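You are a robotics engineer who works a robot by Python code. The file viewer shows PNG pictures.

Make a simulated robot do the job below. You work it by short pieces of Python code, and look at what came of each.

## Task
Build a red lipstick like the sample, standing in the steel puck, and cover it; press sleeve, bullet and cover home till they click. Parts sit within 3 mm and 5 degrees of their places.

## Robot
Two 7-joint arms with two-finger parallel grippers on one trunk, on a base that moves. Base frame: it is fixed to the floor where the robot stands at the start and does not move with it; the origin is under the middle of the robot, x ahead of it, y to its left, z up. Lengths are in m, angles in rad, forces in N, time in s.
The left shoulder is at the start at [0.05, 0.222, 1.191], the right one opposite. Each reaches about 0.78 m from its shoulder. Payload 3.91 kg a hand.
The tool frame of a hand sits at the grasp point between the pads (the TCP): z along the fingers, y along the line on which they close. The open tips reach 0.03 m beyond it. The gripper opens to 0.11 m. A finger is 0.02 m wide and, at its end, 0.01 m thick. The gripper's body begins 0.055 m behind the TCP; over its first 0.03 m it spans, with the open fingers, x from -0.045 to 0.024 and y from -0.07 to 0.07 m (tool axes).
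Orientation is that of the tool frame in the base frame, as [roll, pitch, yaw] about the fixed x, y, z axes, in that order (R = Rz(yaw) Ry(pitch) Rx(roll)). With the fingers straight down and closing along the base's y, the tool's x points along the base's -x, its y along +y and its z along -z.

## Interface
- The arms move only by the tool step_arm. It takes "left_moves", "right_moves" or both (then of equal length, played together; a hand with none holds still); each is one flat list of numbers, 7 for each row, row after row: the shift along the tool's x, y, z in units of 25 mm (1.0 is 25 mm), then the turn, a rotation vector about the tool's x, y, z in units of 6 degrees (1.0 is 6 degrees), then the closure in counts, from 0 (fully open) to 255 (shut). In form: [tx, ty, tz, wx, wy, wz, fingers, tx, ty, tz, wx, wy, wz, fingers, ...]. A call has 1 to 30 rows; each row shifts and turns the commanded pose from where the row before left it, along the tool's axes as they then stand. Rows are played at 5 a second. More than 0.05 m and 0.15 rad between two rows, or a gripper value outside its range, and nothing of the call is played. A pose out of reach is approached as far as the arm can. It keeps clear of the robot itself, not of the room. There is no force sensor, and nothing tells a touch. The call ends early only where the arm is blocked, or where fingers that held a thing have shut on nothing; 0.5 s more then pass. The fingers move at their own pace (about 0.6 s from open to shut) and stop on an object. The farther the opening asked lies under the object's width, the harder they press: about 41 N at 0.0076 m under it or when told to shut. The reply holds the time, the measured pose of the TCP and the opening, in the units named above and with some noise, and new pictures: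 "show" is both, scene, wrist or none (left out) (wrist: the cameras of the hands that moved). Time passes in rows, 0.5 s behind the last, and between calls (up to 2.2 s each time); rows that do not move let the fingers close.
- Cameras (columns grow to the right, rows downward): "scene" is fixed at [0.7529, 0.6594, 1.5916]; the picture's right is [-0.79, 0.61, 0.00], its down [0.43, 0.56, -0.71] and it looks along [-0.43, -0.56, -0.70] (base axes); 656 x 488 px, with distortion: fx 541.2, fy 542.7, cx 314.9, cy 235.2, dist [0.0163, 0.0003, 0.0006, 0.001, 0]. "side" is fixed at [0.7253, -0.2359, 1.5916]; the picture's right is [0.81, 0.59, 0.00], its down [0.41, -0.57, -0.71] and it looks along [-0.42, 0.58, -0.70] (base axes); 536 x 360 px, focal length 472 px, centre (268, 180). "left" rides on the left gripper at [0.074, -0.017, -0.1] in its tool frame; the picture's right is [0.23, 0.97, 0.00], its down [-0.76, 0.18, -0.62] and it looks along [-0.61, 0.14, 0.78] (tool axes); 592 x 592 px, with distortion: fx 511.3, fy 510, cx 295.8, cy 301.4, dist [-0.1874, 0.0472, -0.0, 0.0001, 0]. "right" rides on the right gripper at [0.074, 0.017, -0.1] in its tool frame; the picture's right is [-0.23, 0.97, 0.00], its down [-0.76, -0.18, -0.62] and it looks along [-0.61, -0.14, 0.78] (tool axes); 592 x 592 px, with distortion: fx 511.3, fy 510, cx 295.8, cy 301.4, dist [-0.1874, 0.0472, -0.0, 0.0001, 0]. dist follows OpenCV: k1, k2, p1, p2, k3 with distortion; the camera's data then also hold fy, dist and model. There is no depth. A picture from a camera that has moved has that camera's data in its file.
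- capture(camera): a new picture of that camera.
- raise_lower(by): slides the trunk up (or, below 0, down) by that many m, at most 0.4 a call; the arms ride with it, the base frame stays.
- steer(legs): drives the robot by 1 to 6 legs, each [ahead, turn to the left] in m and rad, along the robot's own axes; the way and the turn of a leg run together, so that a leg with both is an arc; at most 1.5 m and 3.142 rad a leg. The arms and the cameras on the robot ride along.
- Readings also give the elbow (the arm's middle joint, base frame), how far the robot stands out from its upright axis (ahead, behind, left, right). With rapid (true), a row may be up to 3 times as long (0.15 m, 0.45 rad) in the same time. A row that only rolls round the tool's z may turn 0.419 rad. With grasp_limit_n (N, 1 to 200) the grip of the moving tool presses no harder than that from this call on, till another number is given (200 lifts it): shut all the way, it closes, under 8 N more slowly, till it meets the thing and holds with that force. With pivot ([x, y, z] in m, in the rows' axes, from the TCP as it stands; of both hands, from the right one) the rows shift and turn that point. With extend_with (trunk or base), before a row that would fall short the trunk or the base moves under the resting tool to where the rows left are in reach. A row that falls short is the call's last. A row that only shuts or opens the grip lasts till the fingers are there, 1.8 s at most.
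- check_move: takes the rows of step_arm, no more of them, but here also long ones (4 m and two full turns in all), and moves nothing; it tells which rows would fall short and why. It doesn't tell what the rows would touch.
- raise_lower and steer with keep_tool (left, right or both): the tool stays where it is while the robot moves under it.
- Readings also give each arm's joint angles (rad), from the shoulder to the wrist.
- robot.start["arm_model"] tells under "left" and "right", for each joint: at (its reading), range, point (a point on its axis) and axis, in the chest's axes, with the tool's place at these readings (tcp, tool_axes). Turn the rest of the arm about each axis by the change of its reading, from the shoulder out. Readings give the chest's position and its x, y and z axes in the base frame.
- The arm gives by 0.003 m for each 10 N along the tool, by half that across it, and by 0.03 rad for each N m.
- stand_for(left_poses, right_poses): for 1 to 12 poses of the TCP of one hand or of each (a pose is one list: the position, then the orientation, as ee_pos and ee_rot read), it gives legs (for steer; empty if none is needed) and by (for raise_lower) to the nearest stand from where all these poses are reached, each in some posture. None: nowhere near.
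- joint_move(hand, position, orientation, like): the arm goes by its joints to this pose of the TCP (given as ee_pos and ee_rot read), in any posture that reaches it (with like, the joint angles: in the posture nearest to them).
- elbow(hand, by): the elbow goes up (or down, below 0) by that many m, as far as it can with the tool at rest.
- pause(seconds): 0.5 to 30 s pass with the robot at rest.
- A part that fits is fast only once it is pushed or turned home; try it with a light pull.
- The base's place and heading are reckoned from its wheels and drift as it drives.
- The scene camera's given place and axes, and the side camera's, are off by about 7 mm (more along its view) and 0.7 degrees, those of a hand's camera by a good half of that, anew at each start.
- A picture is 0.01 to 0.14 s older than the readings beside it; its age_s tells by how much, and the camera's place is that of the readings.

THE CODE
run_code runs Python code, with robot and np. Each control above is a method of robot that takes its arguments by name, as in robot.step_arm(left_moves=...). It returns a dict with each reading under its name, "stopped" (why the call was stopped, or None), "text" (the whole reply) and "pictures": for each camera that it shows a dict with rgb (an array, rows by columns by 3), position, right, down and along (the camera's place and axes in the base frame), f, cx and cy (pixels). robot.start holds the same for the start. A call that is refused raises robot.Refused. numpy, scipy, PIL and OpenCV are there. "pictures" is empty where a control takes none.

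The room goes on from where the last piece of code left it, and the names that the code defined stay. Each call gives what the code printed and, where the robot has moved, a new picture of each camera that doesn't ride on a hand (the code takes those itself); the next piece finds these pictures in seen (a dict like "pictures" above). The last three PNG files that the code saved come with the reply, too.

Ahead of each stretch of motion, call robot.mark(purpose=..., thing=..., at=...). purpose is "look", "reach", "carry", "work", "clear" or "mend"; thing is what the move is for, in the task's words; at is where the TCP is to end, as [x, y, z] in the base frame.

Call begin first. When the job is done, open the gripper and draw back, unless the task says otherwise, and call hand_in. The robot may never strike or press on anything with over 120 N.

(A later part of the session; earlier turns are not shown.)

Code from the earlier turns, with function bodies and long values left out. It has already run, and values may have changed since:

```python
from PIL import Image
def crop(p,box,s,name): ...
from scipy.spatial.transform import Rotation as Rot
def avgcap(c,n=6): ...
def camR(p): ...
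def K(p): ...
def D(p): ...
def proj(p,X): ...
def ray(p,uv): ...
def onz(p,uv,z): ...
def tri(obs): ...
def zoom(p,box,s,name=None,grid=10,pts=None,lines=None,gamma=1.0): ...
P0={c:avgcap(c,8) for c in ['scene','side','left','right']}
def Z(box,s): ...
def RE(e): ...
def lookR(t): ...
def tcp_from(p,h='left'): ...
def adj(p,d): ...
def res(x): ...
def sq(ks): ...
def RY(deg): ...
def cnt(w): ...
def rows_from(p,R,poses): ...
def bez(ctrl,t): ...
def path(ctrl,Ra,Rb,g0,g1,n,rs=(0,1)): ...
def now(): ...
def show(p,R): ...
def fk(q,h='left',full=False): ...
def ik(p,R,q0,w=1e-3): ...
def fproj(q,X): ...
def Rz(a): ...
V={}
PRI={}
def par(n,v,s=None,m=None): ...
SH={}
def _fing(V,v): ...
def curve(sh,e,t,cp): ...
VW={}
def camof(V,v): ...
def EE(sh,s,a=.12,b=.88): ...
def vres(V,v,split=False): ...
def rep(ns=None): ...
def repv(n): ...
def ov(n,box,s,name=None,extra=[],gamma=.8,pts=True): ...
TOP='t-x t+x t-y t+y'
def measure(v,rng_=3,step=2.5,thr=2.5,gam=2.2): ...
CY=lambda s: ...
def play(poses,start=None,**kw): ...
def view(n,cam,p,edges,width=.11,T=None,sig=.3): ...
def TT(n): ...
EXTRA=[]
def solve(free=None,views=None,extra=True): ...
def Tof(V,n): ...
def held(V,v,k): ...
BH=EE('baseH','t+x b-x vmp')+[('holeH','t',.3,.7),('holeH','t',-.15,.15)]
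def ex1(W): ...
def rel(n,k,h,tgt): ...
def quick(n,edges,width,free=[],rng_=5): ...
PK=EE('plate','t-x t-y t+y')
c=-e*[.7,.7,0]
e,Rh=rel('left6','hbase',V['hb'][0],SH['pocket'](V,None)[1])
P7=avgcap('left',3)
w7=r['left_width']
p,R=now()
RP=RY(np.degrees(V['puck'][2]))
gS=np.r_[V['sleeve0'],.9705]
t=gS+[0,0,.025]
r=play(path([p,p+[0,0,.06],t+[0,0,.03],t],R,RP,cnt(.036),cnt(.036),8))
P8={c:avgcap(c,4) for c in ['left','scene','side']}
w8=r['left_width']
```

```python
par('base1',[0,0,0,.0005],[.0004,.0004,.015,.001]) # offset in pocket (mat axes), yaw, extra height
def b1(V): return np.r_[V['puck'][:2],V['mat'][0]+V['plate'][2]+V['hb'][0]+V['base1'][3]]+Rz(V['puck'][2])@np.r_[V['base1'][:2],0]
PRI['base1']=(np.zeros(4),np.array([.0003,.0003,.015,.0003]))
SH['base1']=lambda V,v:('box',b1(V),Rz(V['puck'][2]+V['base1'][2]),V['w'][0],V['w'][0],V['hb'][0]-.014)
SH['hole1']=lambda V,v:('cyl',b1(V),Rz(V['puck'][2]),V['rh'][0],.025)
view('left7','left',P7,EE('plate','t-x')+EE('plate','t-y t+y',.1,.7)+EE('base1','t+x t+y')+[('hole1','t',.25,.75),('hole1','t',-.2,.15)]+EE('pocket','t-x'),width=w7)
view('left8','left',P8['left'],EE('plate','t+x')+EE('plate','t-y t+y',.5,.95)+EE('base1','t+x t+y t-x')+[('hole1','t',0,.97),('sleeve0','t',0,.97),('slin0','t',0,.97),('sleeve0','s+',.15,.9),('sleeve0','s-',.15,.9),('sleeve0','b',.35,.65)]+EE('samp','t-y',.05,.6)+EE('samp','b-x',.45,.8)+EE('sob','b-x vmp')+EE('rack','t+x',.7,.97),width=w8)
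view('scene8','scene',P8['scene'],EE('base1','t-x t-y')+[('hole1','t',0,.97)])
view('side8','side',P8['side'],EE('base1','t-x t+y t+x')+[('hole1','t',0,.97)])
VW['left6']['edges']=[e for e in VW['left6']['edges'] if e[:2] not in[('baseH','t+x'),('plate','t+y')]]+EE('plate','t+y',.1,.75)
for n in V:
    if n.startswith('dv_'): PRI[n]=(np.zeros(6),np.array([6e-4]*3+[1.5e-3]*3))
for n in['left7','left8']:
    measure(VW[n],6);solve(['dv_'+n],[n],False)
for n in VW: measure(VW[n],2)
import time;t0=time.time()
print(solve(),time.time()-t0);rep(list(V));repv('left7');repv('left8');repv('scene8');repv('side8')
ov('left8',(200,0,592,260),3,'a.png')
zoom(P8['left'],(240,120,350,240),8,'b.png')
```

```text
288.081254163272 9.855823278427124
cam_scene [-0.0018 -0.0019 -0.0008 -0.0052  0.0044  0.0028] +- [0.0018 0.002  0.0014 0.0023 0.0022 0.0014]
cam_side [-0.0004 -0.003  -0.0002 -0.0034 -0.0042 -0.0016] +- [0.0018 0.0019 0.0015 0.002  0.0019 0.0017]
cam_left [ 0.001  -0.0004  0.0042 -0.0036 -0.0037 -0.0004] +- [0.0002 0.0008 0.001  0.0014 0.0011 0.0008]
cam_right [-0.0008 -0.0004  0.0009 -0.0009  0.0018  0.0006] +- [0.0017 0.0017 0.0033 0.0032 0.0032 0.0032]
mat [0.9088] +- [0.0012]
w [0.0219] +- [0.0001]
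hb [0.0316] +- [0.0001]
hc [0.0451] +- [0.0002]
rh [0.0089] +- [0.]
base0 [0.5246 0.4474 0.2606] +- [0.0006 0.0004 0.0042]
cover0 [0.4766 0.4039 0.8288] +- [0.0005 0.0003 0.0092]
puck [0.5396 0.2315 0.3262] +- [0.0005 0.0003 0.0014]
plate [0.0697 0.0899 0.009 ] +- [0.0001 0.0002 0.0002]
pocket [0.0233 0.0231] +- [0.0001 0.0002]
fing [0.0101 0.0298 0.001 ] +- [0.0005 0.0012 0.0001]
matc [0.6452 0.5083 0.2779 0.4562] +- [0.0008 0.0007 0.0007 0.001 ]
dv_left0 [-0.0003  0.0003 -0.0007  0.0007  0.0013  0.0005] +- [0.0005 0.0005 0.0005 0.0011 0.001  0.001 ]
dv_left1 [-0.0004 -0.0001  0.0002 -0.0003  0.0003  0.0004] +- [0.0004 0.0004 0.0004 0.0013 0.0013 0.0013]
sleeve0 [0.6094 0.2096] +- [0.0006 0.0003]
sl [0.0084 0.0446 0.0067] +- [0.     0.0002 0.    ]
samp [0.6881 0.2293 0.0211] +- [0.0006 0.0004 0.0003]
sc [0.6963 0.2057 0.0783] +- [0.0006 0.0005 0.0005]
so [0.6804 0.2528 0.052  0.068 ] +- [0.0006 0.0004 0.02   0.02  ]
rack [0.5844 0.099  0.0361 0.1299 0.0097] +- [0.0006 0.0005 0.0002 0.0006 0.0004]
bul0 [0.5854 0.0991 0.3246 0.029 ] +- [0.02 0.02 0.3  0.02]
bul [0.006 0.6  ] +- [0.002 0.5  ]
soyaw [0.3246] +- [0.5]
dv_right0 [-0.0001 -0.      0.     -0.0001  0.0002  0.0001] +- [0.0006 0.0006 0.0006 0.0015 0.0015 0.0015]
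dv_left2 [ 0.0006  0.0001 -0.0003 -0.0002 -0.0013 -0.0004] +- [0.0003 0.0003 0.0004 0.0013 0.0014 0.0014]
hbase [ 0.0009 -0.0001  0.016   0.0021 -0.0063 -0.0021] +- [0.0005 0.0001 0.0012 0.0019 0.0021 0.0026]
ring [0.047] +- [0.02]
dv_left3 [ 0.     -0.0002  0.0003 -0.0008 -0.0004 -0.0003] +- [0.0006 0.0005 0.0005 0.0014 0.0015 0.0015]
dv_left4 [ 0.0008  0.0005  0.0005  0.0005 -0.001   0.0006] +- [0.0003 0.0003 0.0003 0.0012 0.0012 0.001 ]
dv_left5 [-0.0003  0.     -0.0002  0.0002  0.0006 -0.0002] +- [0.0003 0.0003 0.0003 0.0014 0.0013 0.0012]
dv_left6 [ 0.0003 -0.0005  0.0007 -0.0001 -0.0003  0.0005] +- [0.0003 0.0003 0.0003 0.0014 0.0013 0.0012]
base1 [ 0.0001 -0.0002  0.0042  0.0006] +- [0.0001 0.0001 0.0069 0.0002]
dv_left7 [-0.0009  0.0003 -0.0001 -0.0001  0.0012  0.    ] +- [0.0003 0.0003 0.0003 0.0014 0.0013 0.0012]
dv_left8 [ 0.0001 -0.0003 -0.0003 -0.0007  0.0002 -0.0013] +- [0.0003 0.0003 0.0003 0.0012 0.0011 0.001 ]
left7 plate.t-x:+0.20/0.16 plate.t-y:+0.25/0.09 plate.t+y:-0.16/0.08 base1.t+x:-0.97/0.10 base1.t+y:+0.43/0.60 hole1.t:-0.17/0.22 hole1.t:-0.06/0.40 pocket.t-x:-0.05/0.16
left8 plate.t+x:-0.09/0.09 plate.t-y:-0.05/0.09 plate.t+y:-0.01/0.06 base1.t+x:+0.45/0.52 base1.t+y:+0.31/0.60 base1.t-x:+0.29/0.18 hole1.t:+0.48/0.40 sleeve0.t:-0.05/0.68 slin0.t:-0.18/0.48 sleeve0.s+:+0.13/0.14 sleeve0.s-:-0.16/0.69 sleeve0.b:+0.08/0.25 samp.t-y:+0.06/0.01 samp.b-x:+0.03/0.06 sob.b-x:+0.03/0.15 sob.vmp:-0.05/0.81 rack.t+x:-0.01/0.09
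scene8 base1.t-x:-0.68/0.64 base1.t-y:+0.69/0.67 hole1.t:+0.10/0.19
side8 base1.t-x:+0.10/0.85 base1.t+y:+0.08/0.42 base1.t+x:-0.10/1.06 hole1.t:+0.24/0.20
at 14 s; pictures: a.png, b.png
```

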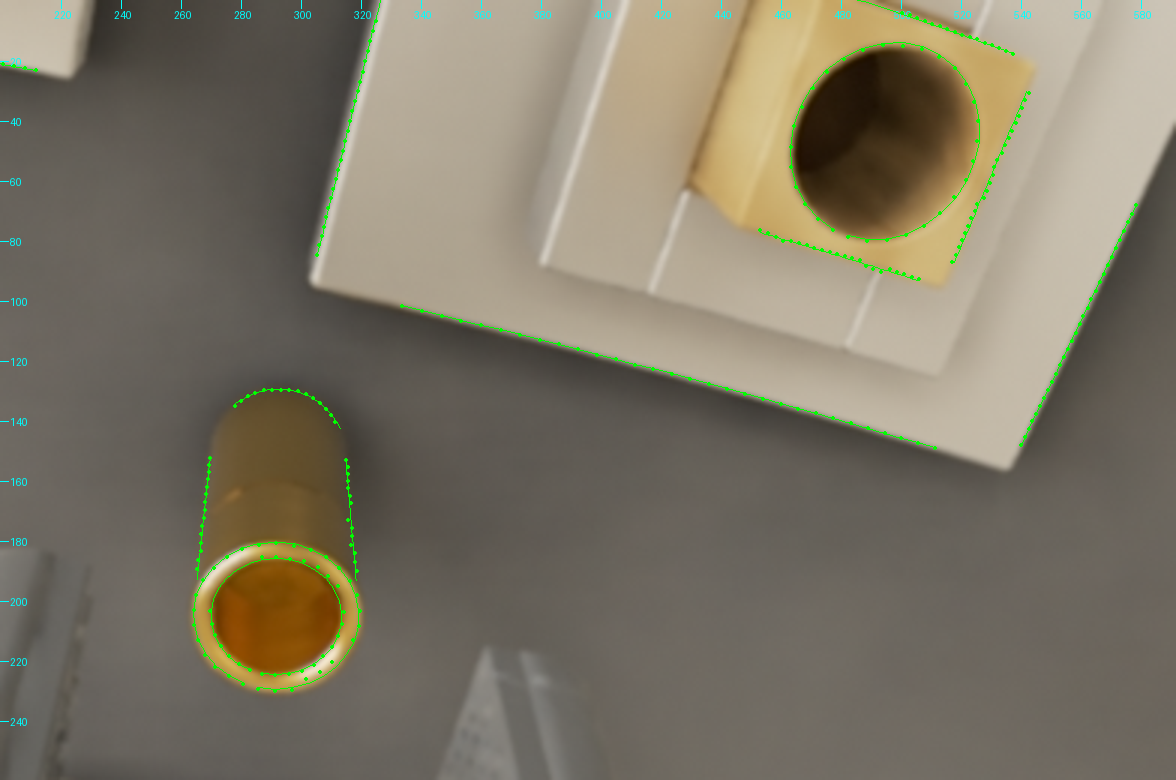

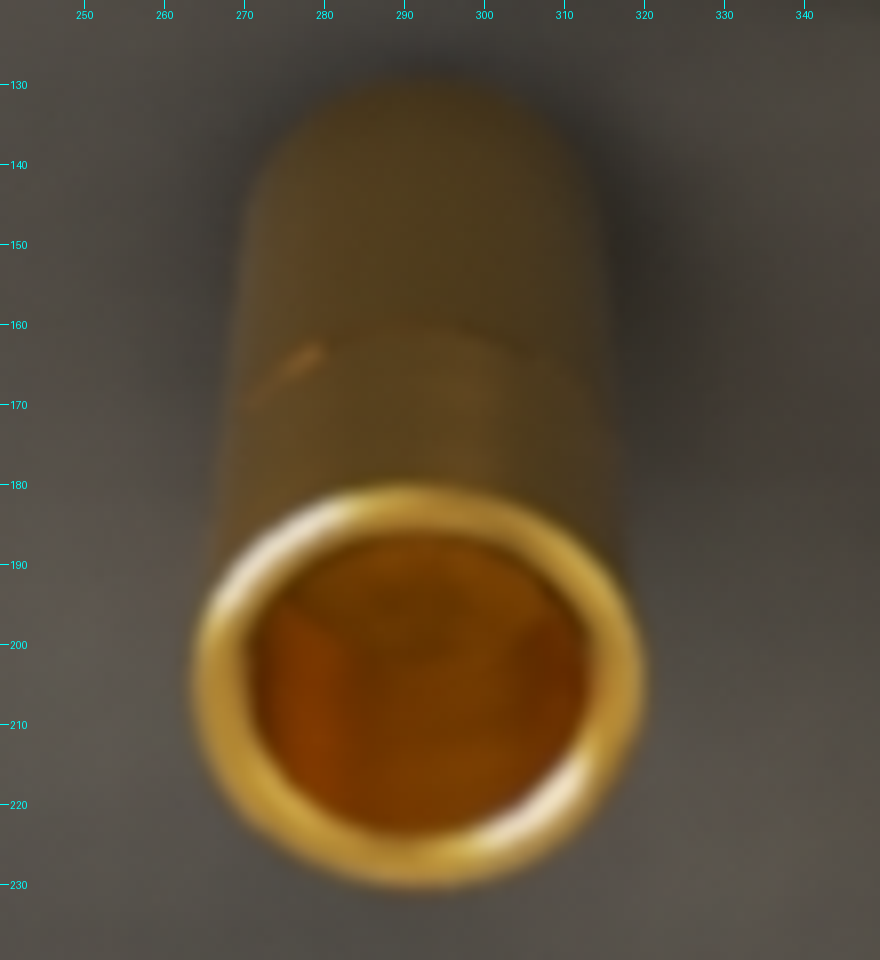

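```python
def circ(n,c,r_,sl=0,yaw=0):
    q=camof(V,VW[n]);return fproj(q,curve(('cyl',np.array(c),Rz(yaw),r_,0,sl),'t',np.linspace(0,1,60),None))
c=SH['sleeve0'](V,None)[1]
for dz in (.012,.014,.016,.018): print(dz,circ('left8',c-[0,0,dz],V['sl'][0])[:,1].min(),circ('left8',c-[0,0,dz],V['sl'][2])[:,1].max(),circ('left4',c-[0,0,dz],V['sl'][0])[:,1].min())
zoom(P8['left'],(440,0,550,100),8,'a.png',gamma=.55,lines=[circ('left8',b1(V)-[0,0,dz],V['rh'][0]) for dz in(.02,.03)])
V['so'][2:]=[.050,.066];V['bul'][0]=.0063;V['bul0'][:2]=V['rack'][:2]
ex=[('sos','t',0,1),('sou','t',0,1)]+EE('sob',TOP,0,1)
a=ov('scene0',(150,360,195,412),14,None,ex,pts=False);b=zoom(P0['scene'],(150,360,195,412),14)
Image.fromarray(np.hstack([a,b])).save('b.png')
a=ov('side0',(405,255,450,300),14,None,ex,pts=False);b=zoom(P0['side'],(405,255,450,300),14)
Image.fromarray(np.hstack([a,b])).save('c.png')
```

```text
0.012 164.16632518880692 206.3636067711721 303.84376519525887
0.014 161.68275034157605 203.57197590851305 300.3884692500267
0.016 159.25092250879328 200.83462457445717 296.9904615756935
0.018 156.8693045069546 198.15007360528662 293.6485213136194
at 14 s; pictures: a.png, b.png, c.png
```

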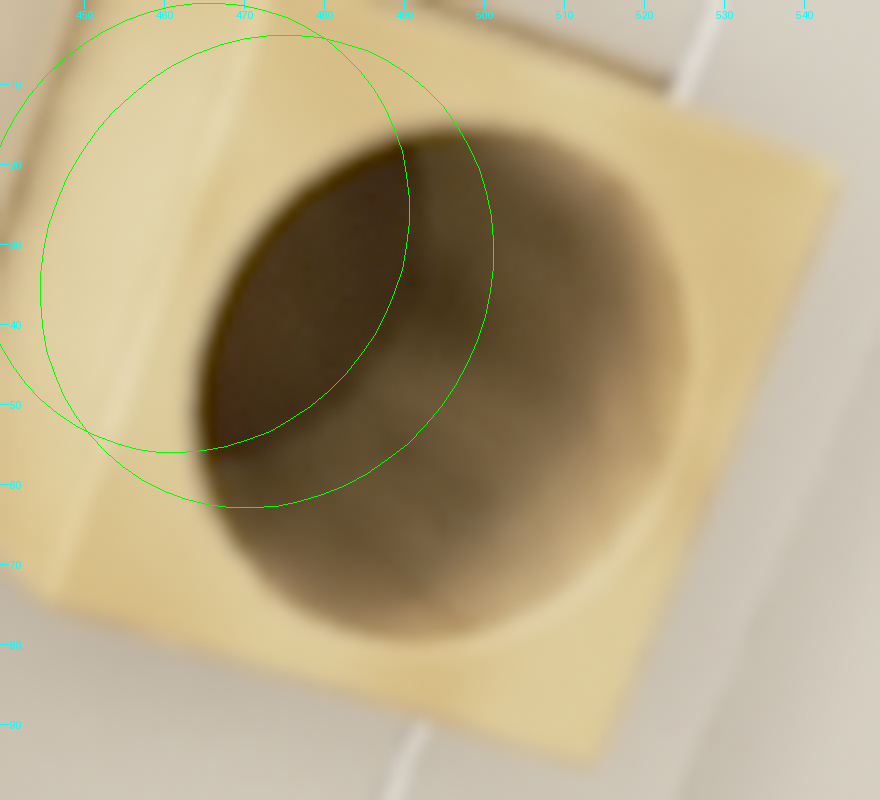

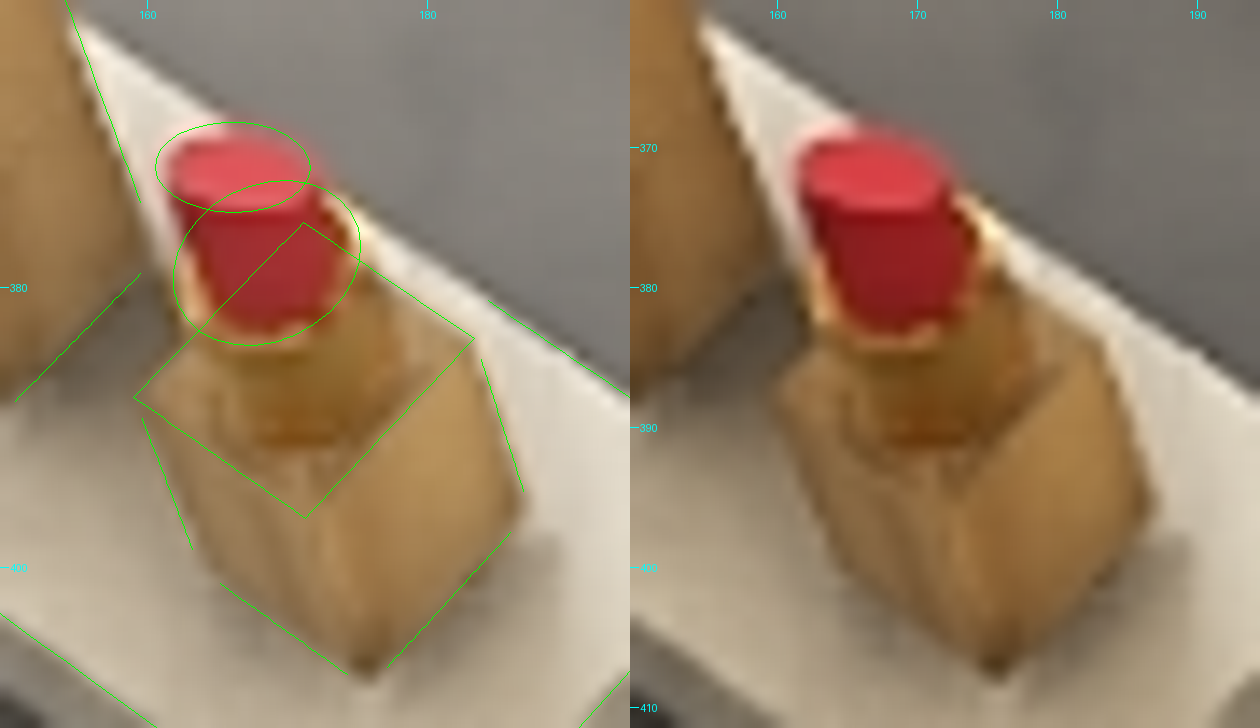

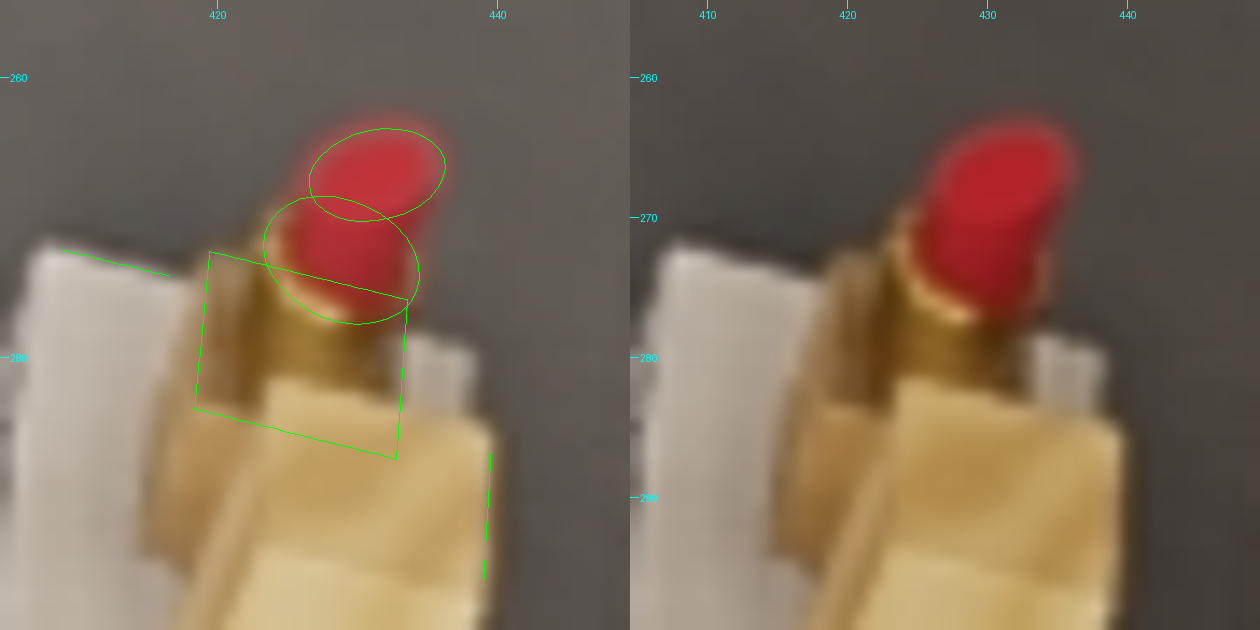

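```python
p,R=Tof(V,'left8');print(show(p,R))
gS=np.r_[V['sleeve0'],c[2]-.012+.0298]
robot.mark(purpose='reach',thing='sleeve',at=gS.tolist())
r=play(path([p,gS+[0,0,.012],gS],R,RP,cnt(.036),cnt(.030),4),start=(p,R))
P9=avgcap('left',3);w9=r['left_width']
SL=[('sleeve0','t',0,.97),('slin0','t',0,.97),('sleeve0','s+',.15,.9),('sleeve0','s-',.15,.9),('sleeve0','b',.35,.65)]
quick('left9',EE('plate','t+x')+EE('plate','t-y',.5,.95)+EE('plate','t+y',.75,.95)+[('hole1','t',0,.97)]+SL,w9)
p,R=Tof(V,'left9');o=R.T@(c-p);print('sleeve top in tool',o)
assert abs(o[0])<.002 and abs(o[1])<.0015
r=play([(p,R,255)],start=(p,R),grasp_limit_n=40)
P10={k:avgcap(k,3) for k in['left','scene','side']}
assert .013<r['left_width']<.019
tgt=b1(V)+[0,0,V['sl'][1]+.006]-RP@np.array([o[0],0,o[2]])
robot.mark(purpose='carry',thing='sleeve',at=tgt.tolist())
ps=path([p,p+[0,0,.075],tgt+[0,0,.03],tgt],R,RP,255,255,10)
print([np.round(a[0],3) for a in ps])
r=play(ps,start=(p,R))
P11={k:avgcap(k,5) for k in ['left','scene','side']};w11=r['left_width']
zoom(P11['left'],(100,0,480,350),3,'a.png',grid=20)
zoom(P10['left'],(150,80,450,380),3,'b.png',grid=20)
```

```text
p=[0.6101 0.2094 0.9965] yaw=18.45 tilt_y=-0.09 tilt_x=-0.00
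aim  p=[0.6094 0.2096 0.9712] yaw=18.67 tilt_y=0.00 tilt_x=-0.00
got  p=[0.6085 0.2097 0.9724] yaw=18.73 tilt_y=-0.20 tilt_x=0.05 width 0.0298 stopped None t 15.4
read p=[0.6077 0.2098 0.9722] yaw=18.77 tilt_y=-0.23 tilt_x=0.04 [1.583, 0.347, -1.73, 0.763, 1.689, -1.47, 0.737] [-0.0006, -0.0002, 1.1868]
left9 plate.t+x:+0.00/0.10 plate.t-y:+0.04/0.10 plate.t+y:-0.05/0.05 hole1.t:+0.29/0.26 sleeve0.t:-0.19/0.70 slin0.t:-0.26/0.78 sleeve0.s+:+0.20/0.43 sleeve0.s-:-0.48/0.30 sleeve0.b:-0.05/0.14
p=[0.6087 0.2093 0.9713] yaw=18.76 tilt_y=-0.23 tilt_x=0.03
sleeve top in tool [-0.0007 -0.      0.0178]
aim  p=[0.6087 0.2093 0.9713] yaw=18.76 tilt_y=-0.23 tilt_x=0.03
got  p=[0.6084 0.2097 0.9723] yaw=18.74 tilt_y=-0.19 tilt_x=0.05 width 0.0157 stopped None t 16.0
read p=[0.6077 0.2098 0.9722] yaw=18.77 tilt_y=-0.23 tilt_x=0.04 [1.583, 0.347, -1.73, 0.763, 1.689, -1.47, 0.737] [-0.0006, -0.0002, 1.1868]
[array([0.609, 0.209, 0.975]), array([0.608, 0.21 , 0.984]), array([0.605, 0.21 , 0.998]), array([0.599, 0.212, 1.013]), array([0.587, 0.216, 1.027]), array([0.571, 0.221, 1.035]), array([0.555, 0.226, 1.036]), array([0.544, 0.23 , 1.03 ]), array([0.539, 0.231, 1.022]), array([0.539, 0.231, 1.018])]
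aim  p=[0.539  0.2312 1.0184] yaw=18.67 tilt_y=0.00 tilt_x=-0.00
got  p=[0.5391 0.231  1.0179] yaw=18.84 tilt_y=0.32 tilt_x=0.01 width 0.0157 stopped None t 18.5
read p=[0.5396 0.232  1.0182] yaw=18.77 tilt_y=0.43 tilt_x=0.01 [1.696, 0.649, -1.716, 1.295, 1.689, -1.536, 0.965] [0.0003, 0.001, 1.1892]
at 18 s; pictures: scene, side, a.png, b.png
```

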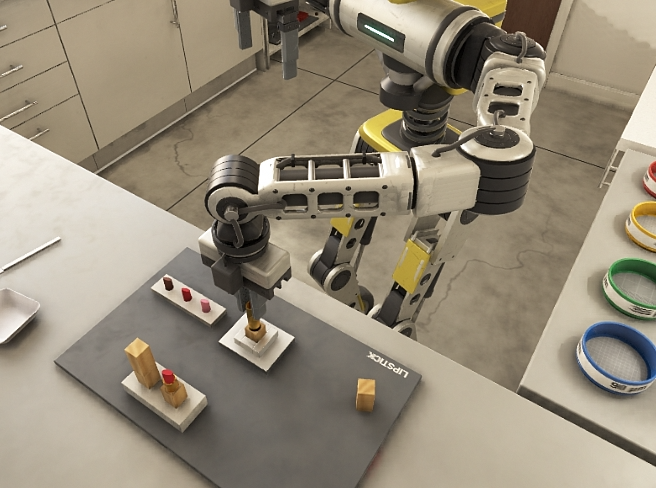

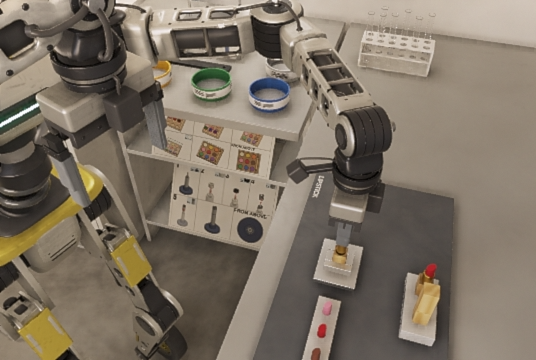

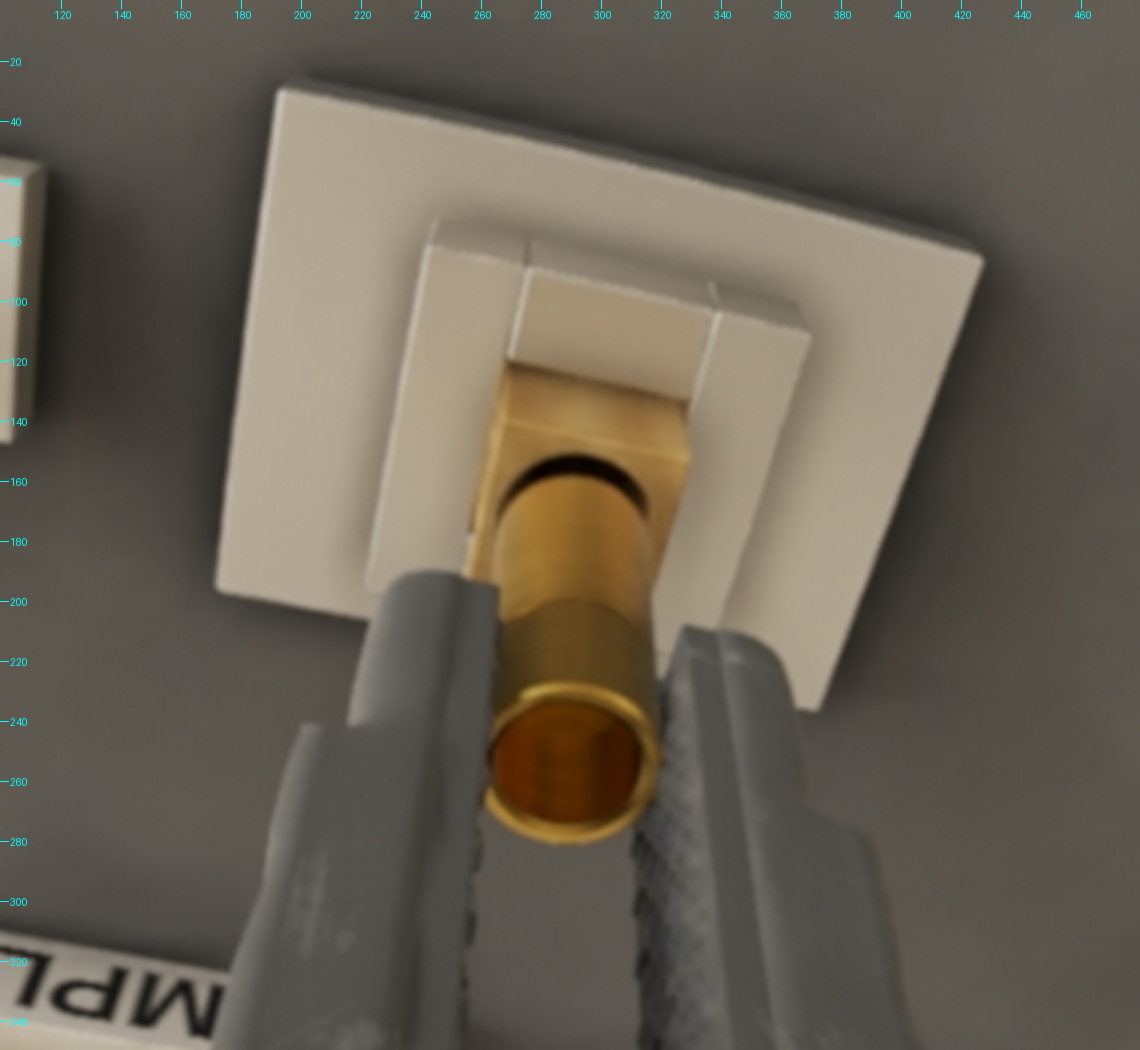

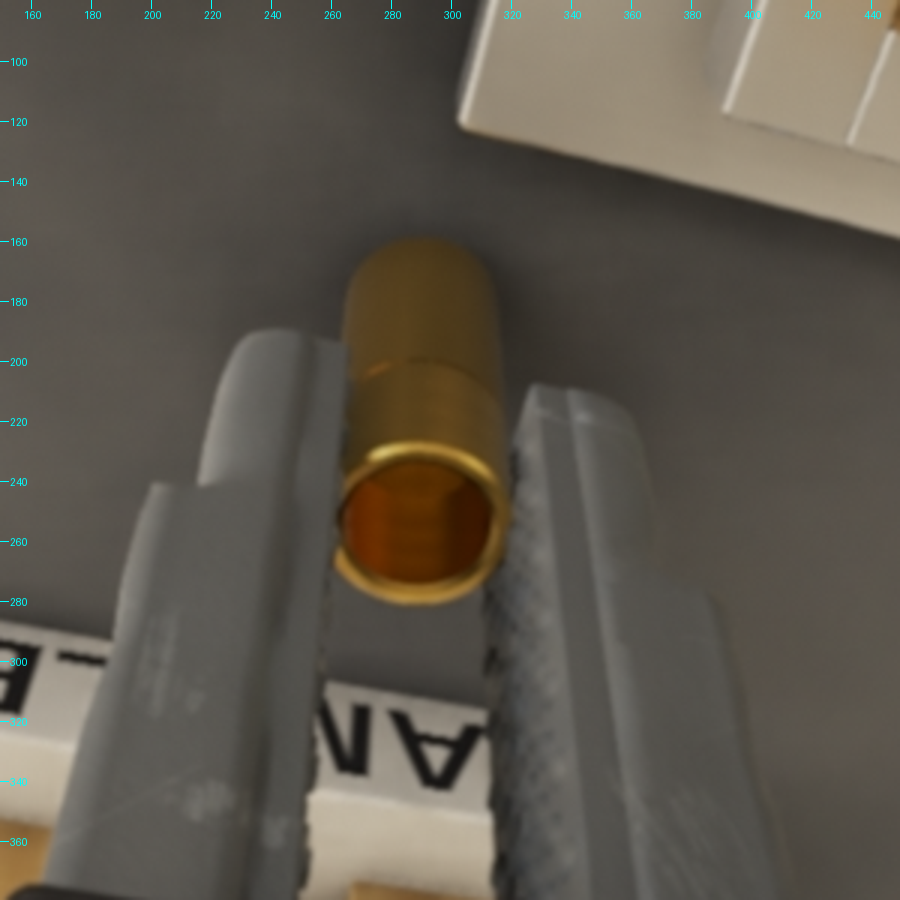

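```python
par('hsl',[o[0],0,o[2],0,0,0],[.002,.0002,.002,.004,.02,.001])
SH['slH']=lambda V,v:('cyl',*held(V,v,'hsl'),V['sl'][0],V['sl'][1])
SH['sliH']=lambda V,v:('cyl',*held(V,v,'hsl'),V['sl'][2],V['sl'][1])
SLH=[('slH','t',-.15,.15),('slH','t',.33,.65),('sliH','t',-.15,.65),('slH','b',.3,.7)]
view('left10','left',P10['left'],SLH+EE('plate','t+x')+EE('plate','t-y',.5,.95)+EE('plate','t+y',.75,.95)+[('hole1','t',0,.97)],width=w11)
view('left11','left',P11['left'],SLH+PK+EE('plate','t+x',.02,.22)+[('hole1','t',.3,.7)]+EE('pocket','t-x')+EE('rack','t+y')+EE('samp','b-x',.05,.3),width=w11)
def onmat(n,k,zf):
    def ex(W):
        v=VW[n];v['T']=Tof(W,n);c,R=held(W,v,k);return np.r_[(c[2]-zf(W))/1e-4,R[:2,2]/.005]
    return ex
EXTRA.append(onmat('left10','hsl',lambda W:W['mat'][0]+W['sl'][1]))
for n in['left10','left11']: measure(VW[n],4)
solve(['hsl','dv_left10','dv_left11'],['left10','left11'])
for n in['left10','left11']: measure(VW[n],2)
print(solve());rep(['hsl','sl','rh','base1','dv_left10','dv_left11']);repv('left10');repv('left11');print(show(*Tof(V,'left11')))
e,Rh=rel('left11','hsl',V['sl'][1],b1(V))
ov('left11',(220,110,370,290),6,'a.png')
```

```text
364.44496232144314
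hsl [-0.0008  0.0001  0.0178  0.0001  0.0049 -0.    ] +- [0.0005 0.0001 0.001  0.0015 0.0017 0.001 ]
sl [0.0085 0.0446 0.0066] +- [0.     0.0002 0.    ]
rh [0.0089] +- [0.]
base1 [ 0.0001 -0.0002  0.0053  0.0007] +- [0.0001 0.0001 0.0069 0.0002]
dv_left10 [-0.0002 -0.0005  0.0005 -0.0001 -0.      0.0004] +- [0.0003 0.0003 0.0002 0.0014 0.0013 0.0016]
dv_left11 [-0.0001  0.0006  0.0002  0.0002  0.0015 -0.0005] +- [0.0003 0.0003 0.0003 0.0013 0.0014 0.0013]
left10 slH.t:-0.38/0.48 slH.t:-0.08/0.30 sliH.t:+0.24/0.80 slH.b:+0.12/0.24 plate.t+x:-0.00/0.10 plate.t-y:-0.07/0.08 plate.t+y:+0.07/0.05 hole1.t:+0.15/0.25
left11 slH.t:-0.15/0.41 slH.t:+0.01/0.63 sliH.t:+0.17/0.95 slH.b:-0.12/0.35 plate.t-x:-0.08/0.12 plate.t-y:+0.11/0.12 plate.t+y:+0.08/0.11 plate.t+x:+0.05/0.10 hole1.t:-0.02/0.22 pocket.t-x:+0.05/0.07 rack.t+y:+0.05/0.14 samp.b-x:-0.11/0.07
p=[0.5398 0.2311 1.0181] yaw=18.77 tilt_y=0.28 tilt_x=-0.03
bottom - target, mat axes, mm [ 0.4227 -0.2933  5.5619] tilt deg [ 0.5588 -0.0578] yaw off 0.06985558580374149
at 18 s; pictures: a.png
```

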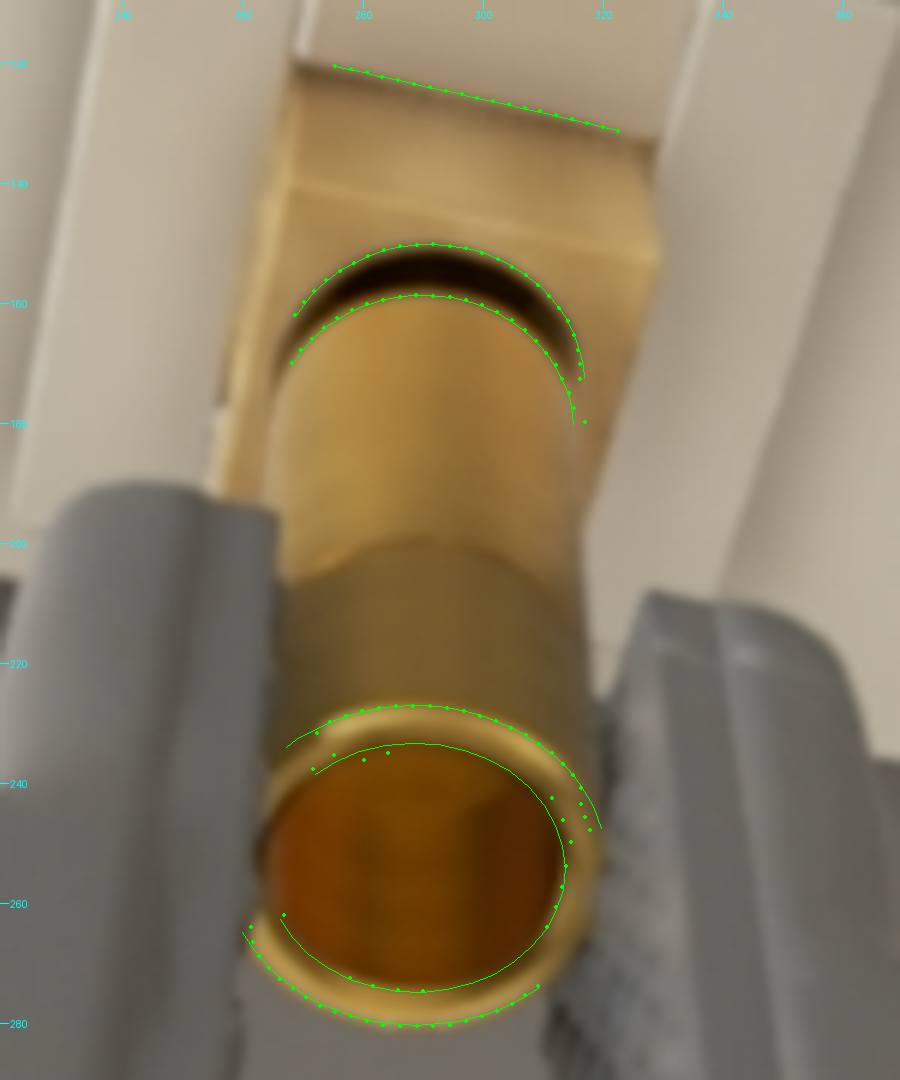

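```python
def aim(n,k,h,tgt,yaw=None,gain=1.):
    v=VW[n];v['T']=Tof(V,n);p,R=v['T'];c,Rh=held(V,v,k);b=c-Rh[:,2]*h
    w=np.cross(Rh[:,2],[0,0,1.])*gain
    if yaw is not None: w[2]=yaw-np.arctan2(Rh[1,0],Rh[0,0])
    dR=Rot.from_rotvec(w).as_matrix()
    return tgt+dR@(p-b),dR@R
p,R=Tof(V,'left11');q,Q=aim('left11','hsl',V['sl'][1],b1(V)+[0,0,.001],gain=.8)
r=play([(q+[0,0,.002],Q,255),(q,Q,255)],start=(p,R))
quick('left12',SLH[:3]+PK+EE('plate','t+x',.02,.22)+EE('pocket','t-x')+EE('rack','t+y')+EE('samp','b-x',.05,.3),w11)
e,Rh=rel('left12','hsl',V['sl'][1],b1(V))
zoom(VW['left12']['p'],(220,110,370,290),6,'a.png')
```

```text
aim  p=[0.5388 0.2311 1.0136] yaw=18.77 tilt_y=-0.16 tilt_x=0.07
got  p=[0.5392 0.2305 1.0127] yaw=18.73 tilt_y=-0.36 tilt_x=0.05 width 0.0157 stopped None t 19.3
read p=[0.5386 0.231  1.0143] yaw=18.71 tilt_y=-0.41 tilt_x=0.04 [1.689, 0.66, -1.717, 1.318, 1.676, -1.518, 0.977] [0.0004, 0.0009, 1.1892]
left12 slH.t:-0.10/0.41 slH.t:+0.00/0.66 sliH.t:+0.20/1.09 plate.t-x:-0.06/0.11 plate.t-y:+0.10/0.13 plate.t+y:-0.10/0.09 plate.t+x:+0.02/0.08 pocket.t-x:+0.01/0.02 rack.t+y:-0.04/0.17 samp.b-x:+0.02/0.06
p=[0.5389 0.231  1.0136] yaw=18.77 tilt_y=-0.42 tilt_x=0.13
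bottom - target, mat axes, mm [ 0.3201 -0.1723  1.051 ] tilt deg [-0.1537  0.0195] yaw off 0.0761584751853116
at 19 s; pictures: scene, side, a.png
```

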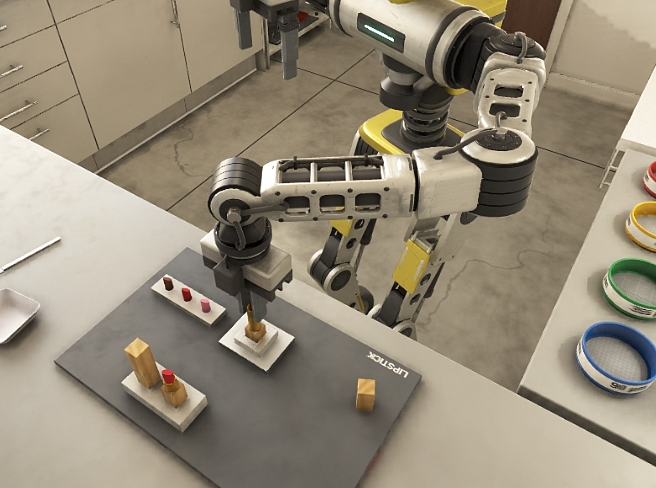

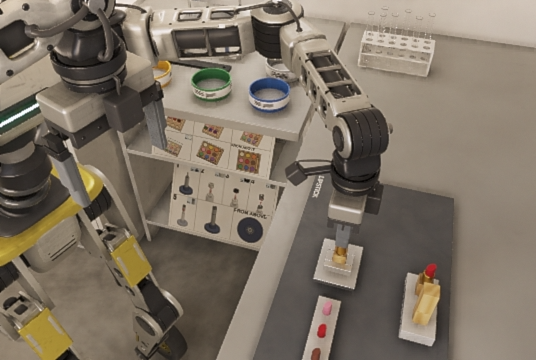

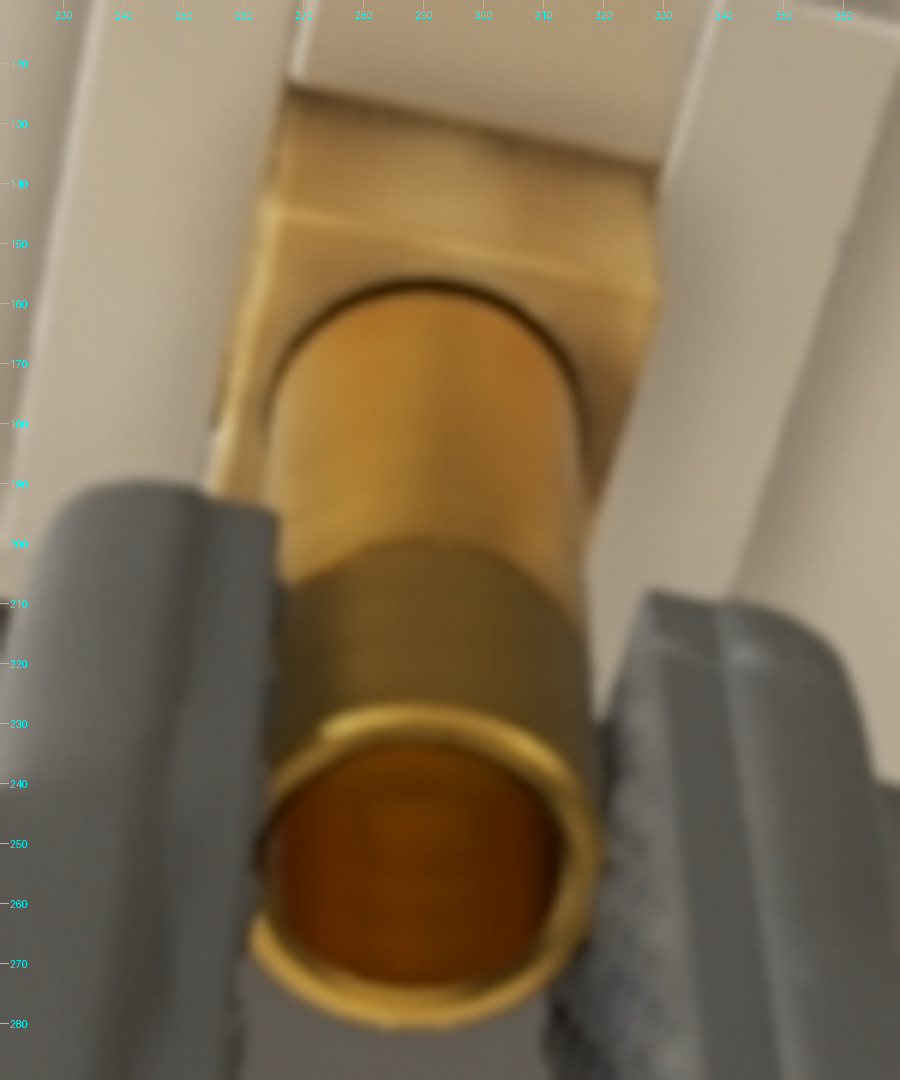

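```python
p,R=Tof(V,'left12');c_=-e*[1,1,0]
robot.mark(purpose='work',thing='sleeve',at=(p+c_-[0,0,.03]).tolist())
r=play([(p+c_-[0,0,z],R,255) for z in(.0005,.003,.006)],start=(p,R))
SE=SLH[:3]+PK+EE('plate','t+x',.02,.15)+EE('pocket','t-x')+EE('rack','t+y')
quick('left13',SE,w11)
e,Rh=rel('left13','hsl',V['sl'][1],b1(V))
pc=p+c_-[0,0,.006];Rc=R
if e[2]<-.0038:
    r=play([(pc-[0,0,z],R,255) for z in(.004,.010,.016,.020,.0225,.024)],start=(pc,R));pc=pc-[0,0,.024]
    quick('left14',SE,w11)
    e,Rh=rel('left14','hsl',V['sl'][1],b1(V))
    ov('left14',(100,30,480,380),3,'a.png')
else: ov('left13',(100,30,480,380),3,'a.png')
```

```text
aim  p=[0.5385 0.231  1.0076] yaw=18.77 tilt_y=-0.42 tilt_x=0.13
got  p=[0.5396 0.2302 1.0085] yaw=18.80 tilt_y=-0.50 tilt_x=0.07 width 0.0157 stopped None t 20.2
read p=[0.539  0.231  1.0092] yaw=18.71 tilt_y=-0.37 tilt_x=0.16 [1.679, 0.66, -1.719, 1.318, 1.67, -1.51, 0.977] [0.0005, 0.0009, 1.1892]
left13 slH.t:-0.10/0.39 slH.t:-0.00/0.64 sliH.t:+0.20/1.12 plate.t-x:+0.01/0.13 plate.t-y:-0.01/0.15 plate.t+y:-0.01/0.07 plate.t+x:+0.03/0.09 pocket.t-x:+0.01/0.07 rack.t+y:-0.01/0.10
p=[0.5388 0.231  1.0084] yaw=18.81 tilt_y=-0.39 tilt_x=0.20
bottom - target, mat axes, mm [ 0.2717 -0.0849 -4.1753] tilt deg [-0.1535 -0.0537] yaw off 0.11596873503169608
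aim  p=[0.5385 0.231  0.9836] yaw=18.77 tilt_y=-0.42 tilt_x=0.13
got  p=[0.5375 0.2319 0.9855] yaw=18.81 tilt_y=-0.59 tilt_x=-0.04 width 0.0157 stopped None t 21.7
read p=[0.5384 0.2314 0.987 ] yaw=18.71 tilt_y=-0.54 tilt_x=0.02 [1.635, 0.661, -1.724, 1.321, 1.644, -1.466, 0.981] [0.0001, 0.0009, 1.1893]
left14 slH.t:-0.10/0.39 slH.t:-0.10/0.57 sliH.t:+0.10/0.97 plate.t-x:+0.10/0.17 plate.t-y:+0.20/0.10 plate.t+y:-0.03/0.09 plate.t+x:+0.00/0.07 pocket.t-x:-0.05/0.07 rack.t+y:-0.09/0.08
p=[0.5383 0.2313 0.9858] yaw=18.75 tilt_y=-0.68 tilt_x=-0.07
bottom - target, mat axes, mm [  0.047    0.0048 -26.7297] tilt deg [-0.3438  0.2905] yaw off 0.04952563723434482
at 22 s; pictures: scene, side, a.png
```

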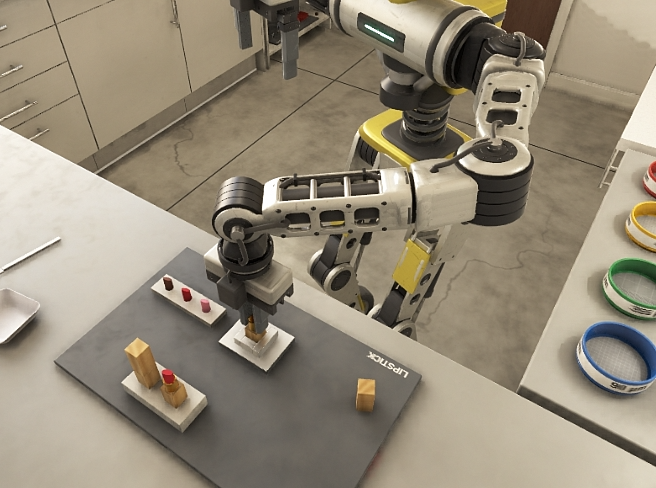

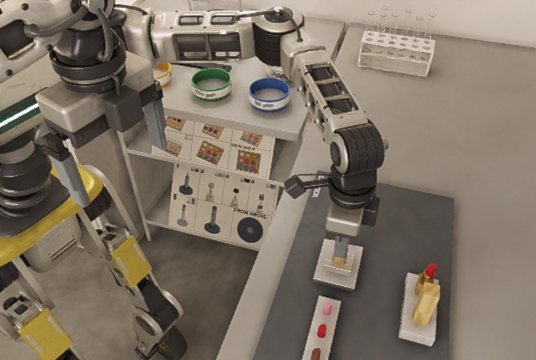

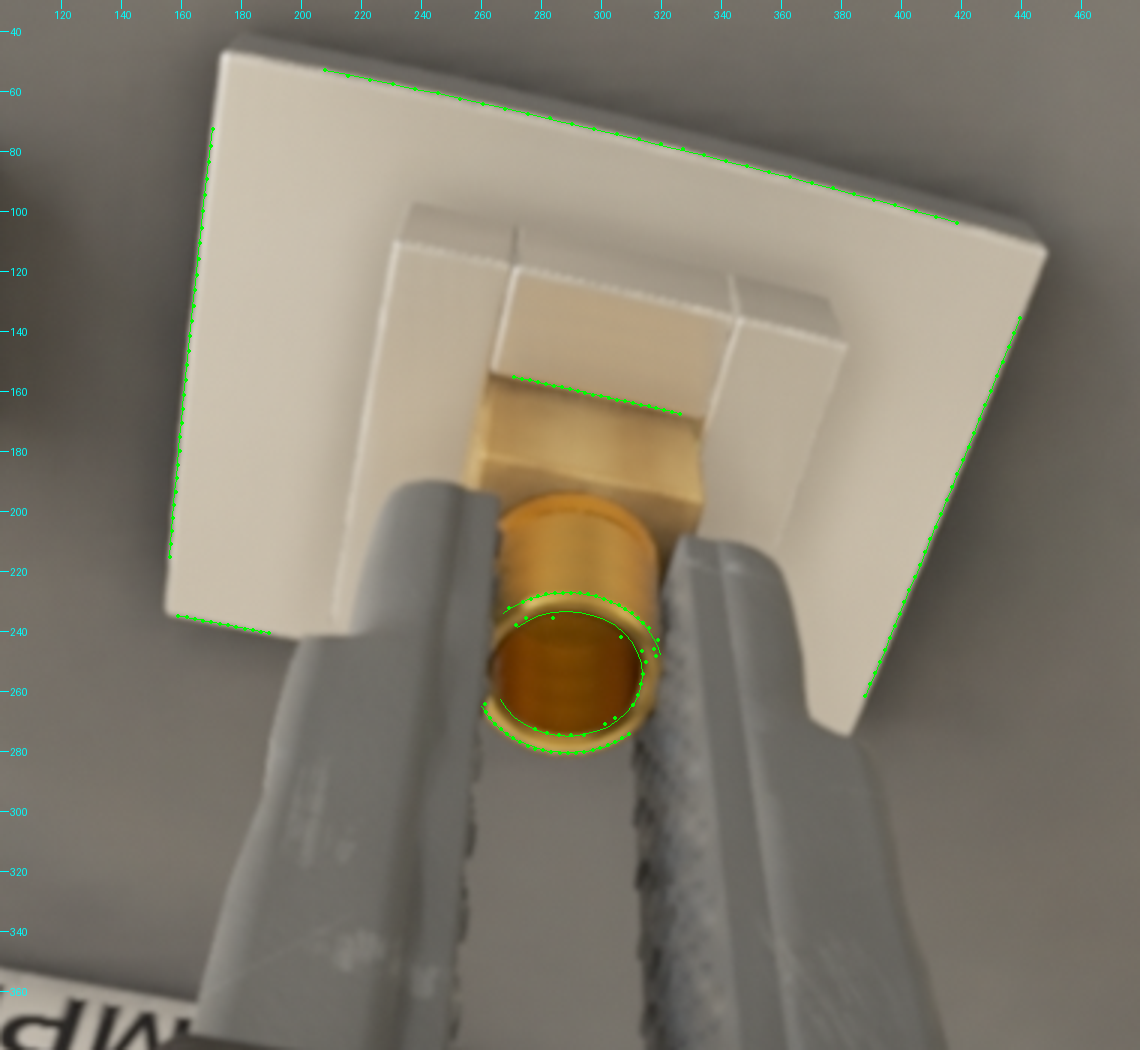

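```python
robot.mark(purpose='work',thing='sleeve',at=pc.tolist())
r=play([(pc-[0,0,z],Rc,255) for z in(.002,.004,.006,.007)],start=(pc,Rc));pc=pc-[0,0,.007]
quick('left15',SE,w11)
e,Rh=rel('left15','hsl',V['sl'][1],b1(V))
Image.fromarray(np.hstack([zoom(VW[n]['p'],(230,130,360,300),5) for n in('left14','left15')])).save('a.png')
```

```text
aim  p=[0.5385 0.231  0.9766] yaw=18.77 tilt_y=-0.42 tilt_x=0.13
got  p=[0.538  0.2322 0.985 ] yaw=18.72 tilt_y=-0.62 tilt_x=0.18 width 0.0157 stopped None t 22.5
read p=[0.5386 0.2311 0.9867] yaw=18.77 tilt_y=-0.59 tilt_x=0.04 [1.634, 0.656, -1.723, 1.314, 1.641, -1.468, 0.979] [-0.0001, -0.0006, 1.1893]
left15 slH.t:-0.10/0.39 slH.t:-0.10/0.69 sliH.t:+0.15/1.00 plate.t-x:+0.12/0.15 plate.t-y:+0.24/0.09 plate.t+y:-0.07/0.12 plate.t+x:+0.07/0.08 pocket.t-x:-0.08/0.06 rack.t+y:-0.08/0.07
p=[0.5385 0.2309 0.9855] yaw=18.71 tilt_y=-0.73 tilt_x=0.06
bottom - target, mat axes, mm [  0.2154  -0.2581 -27.0984] tilt deg [-0.4297  0.1775] yaw off 0.0097772338117301
at 23 s; pictures: scene, side, a.png
```

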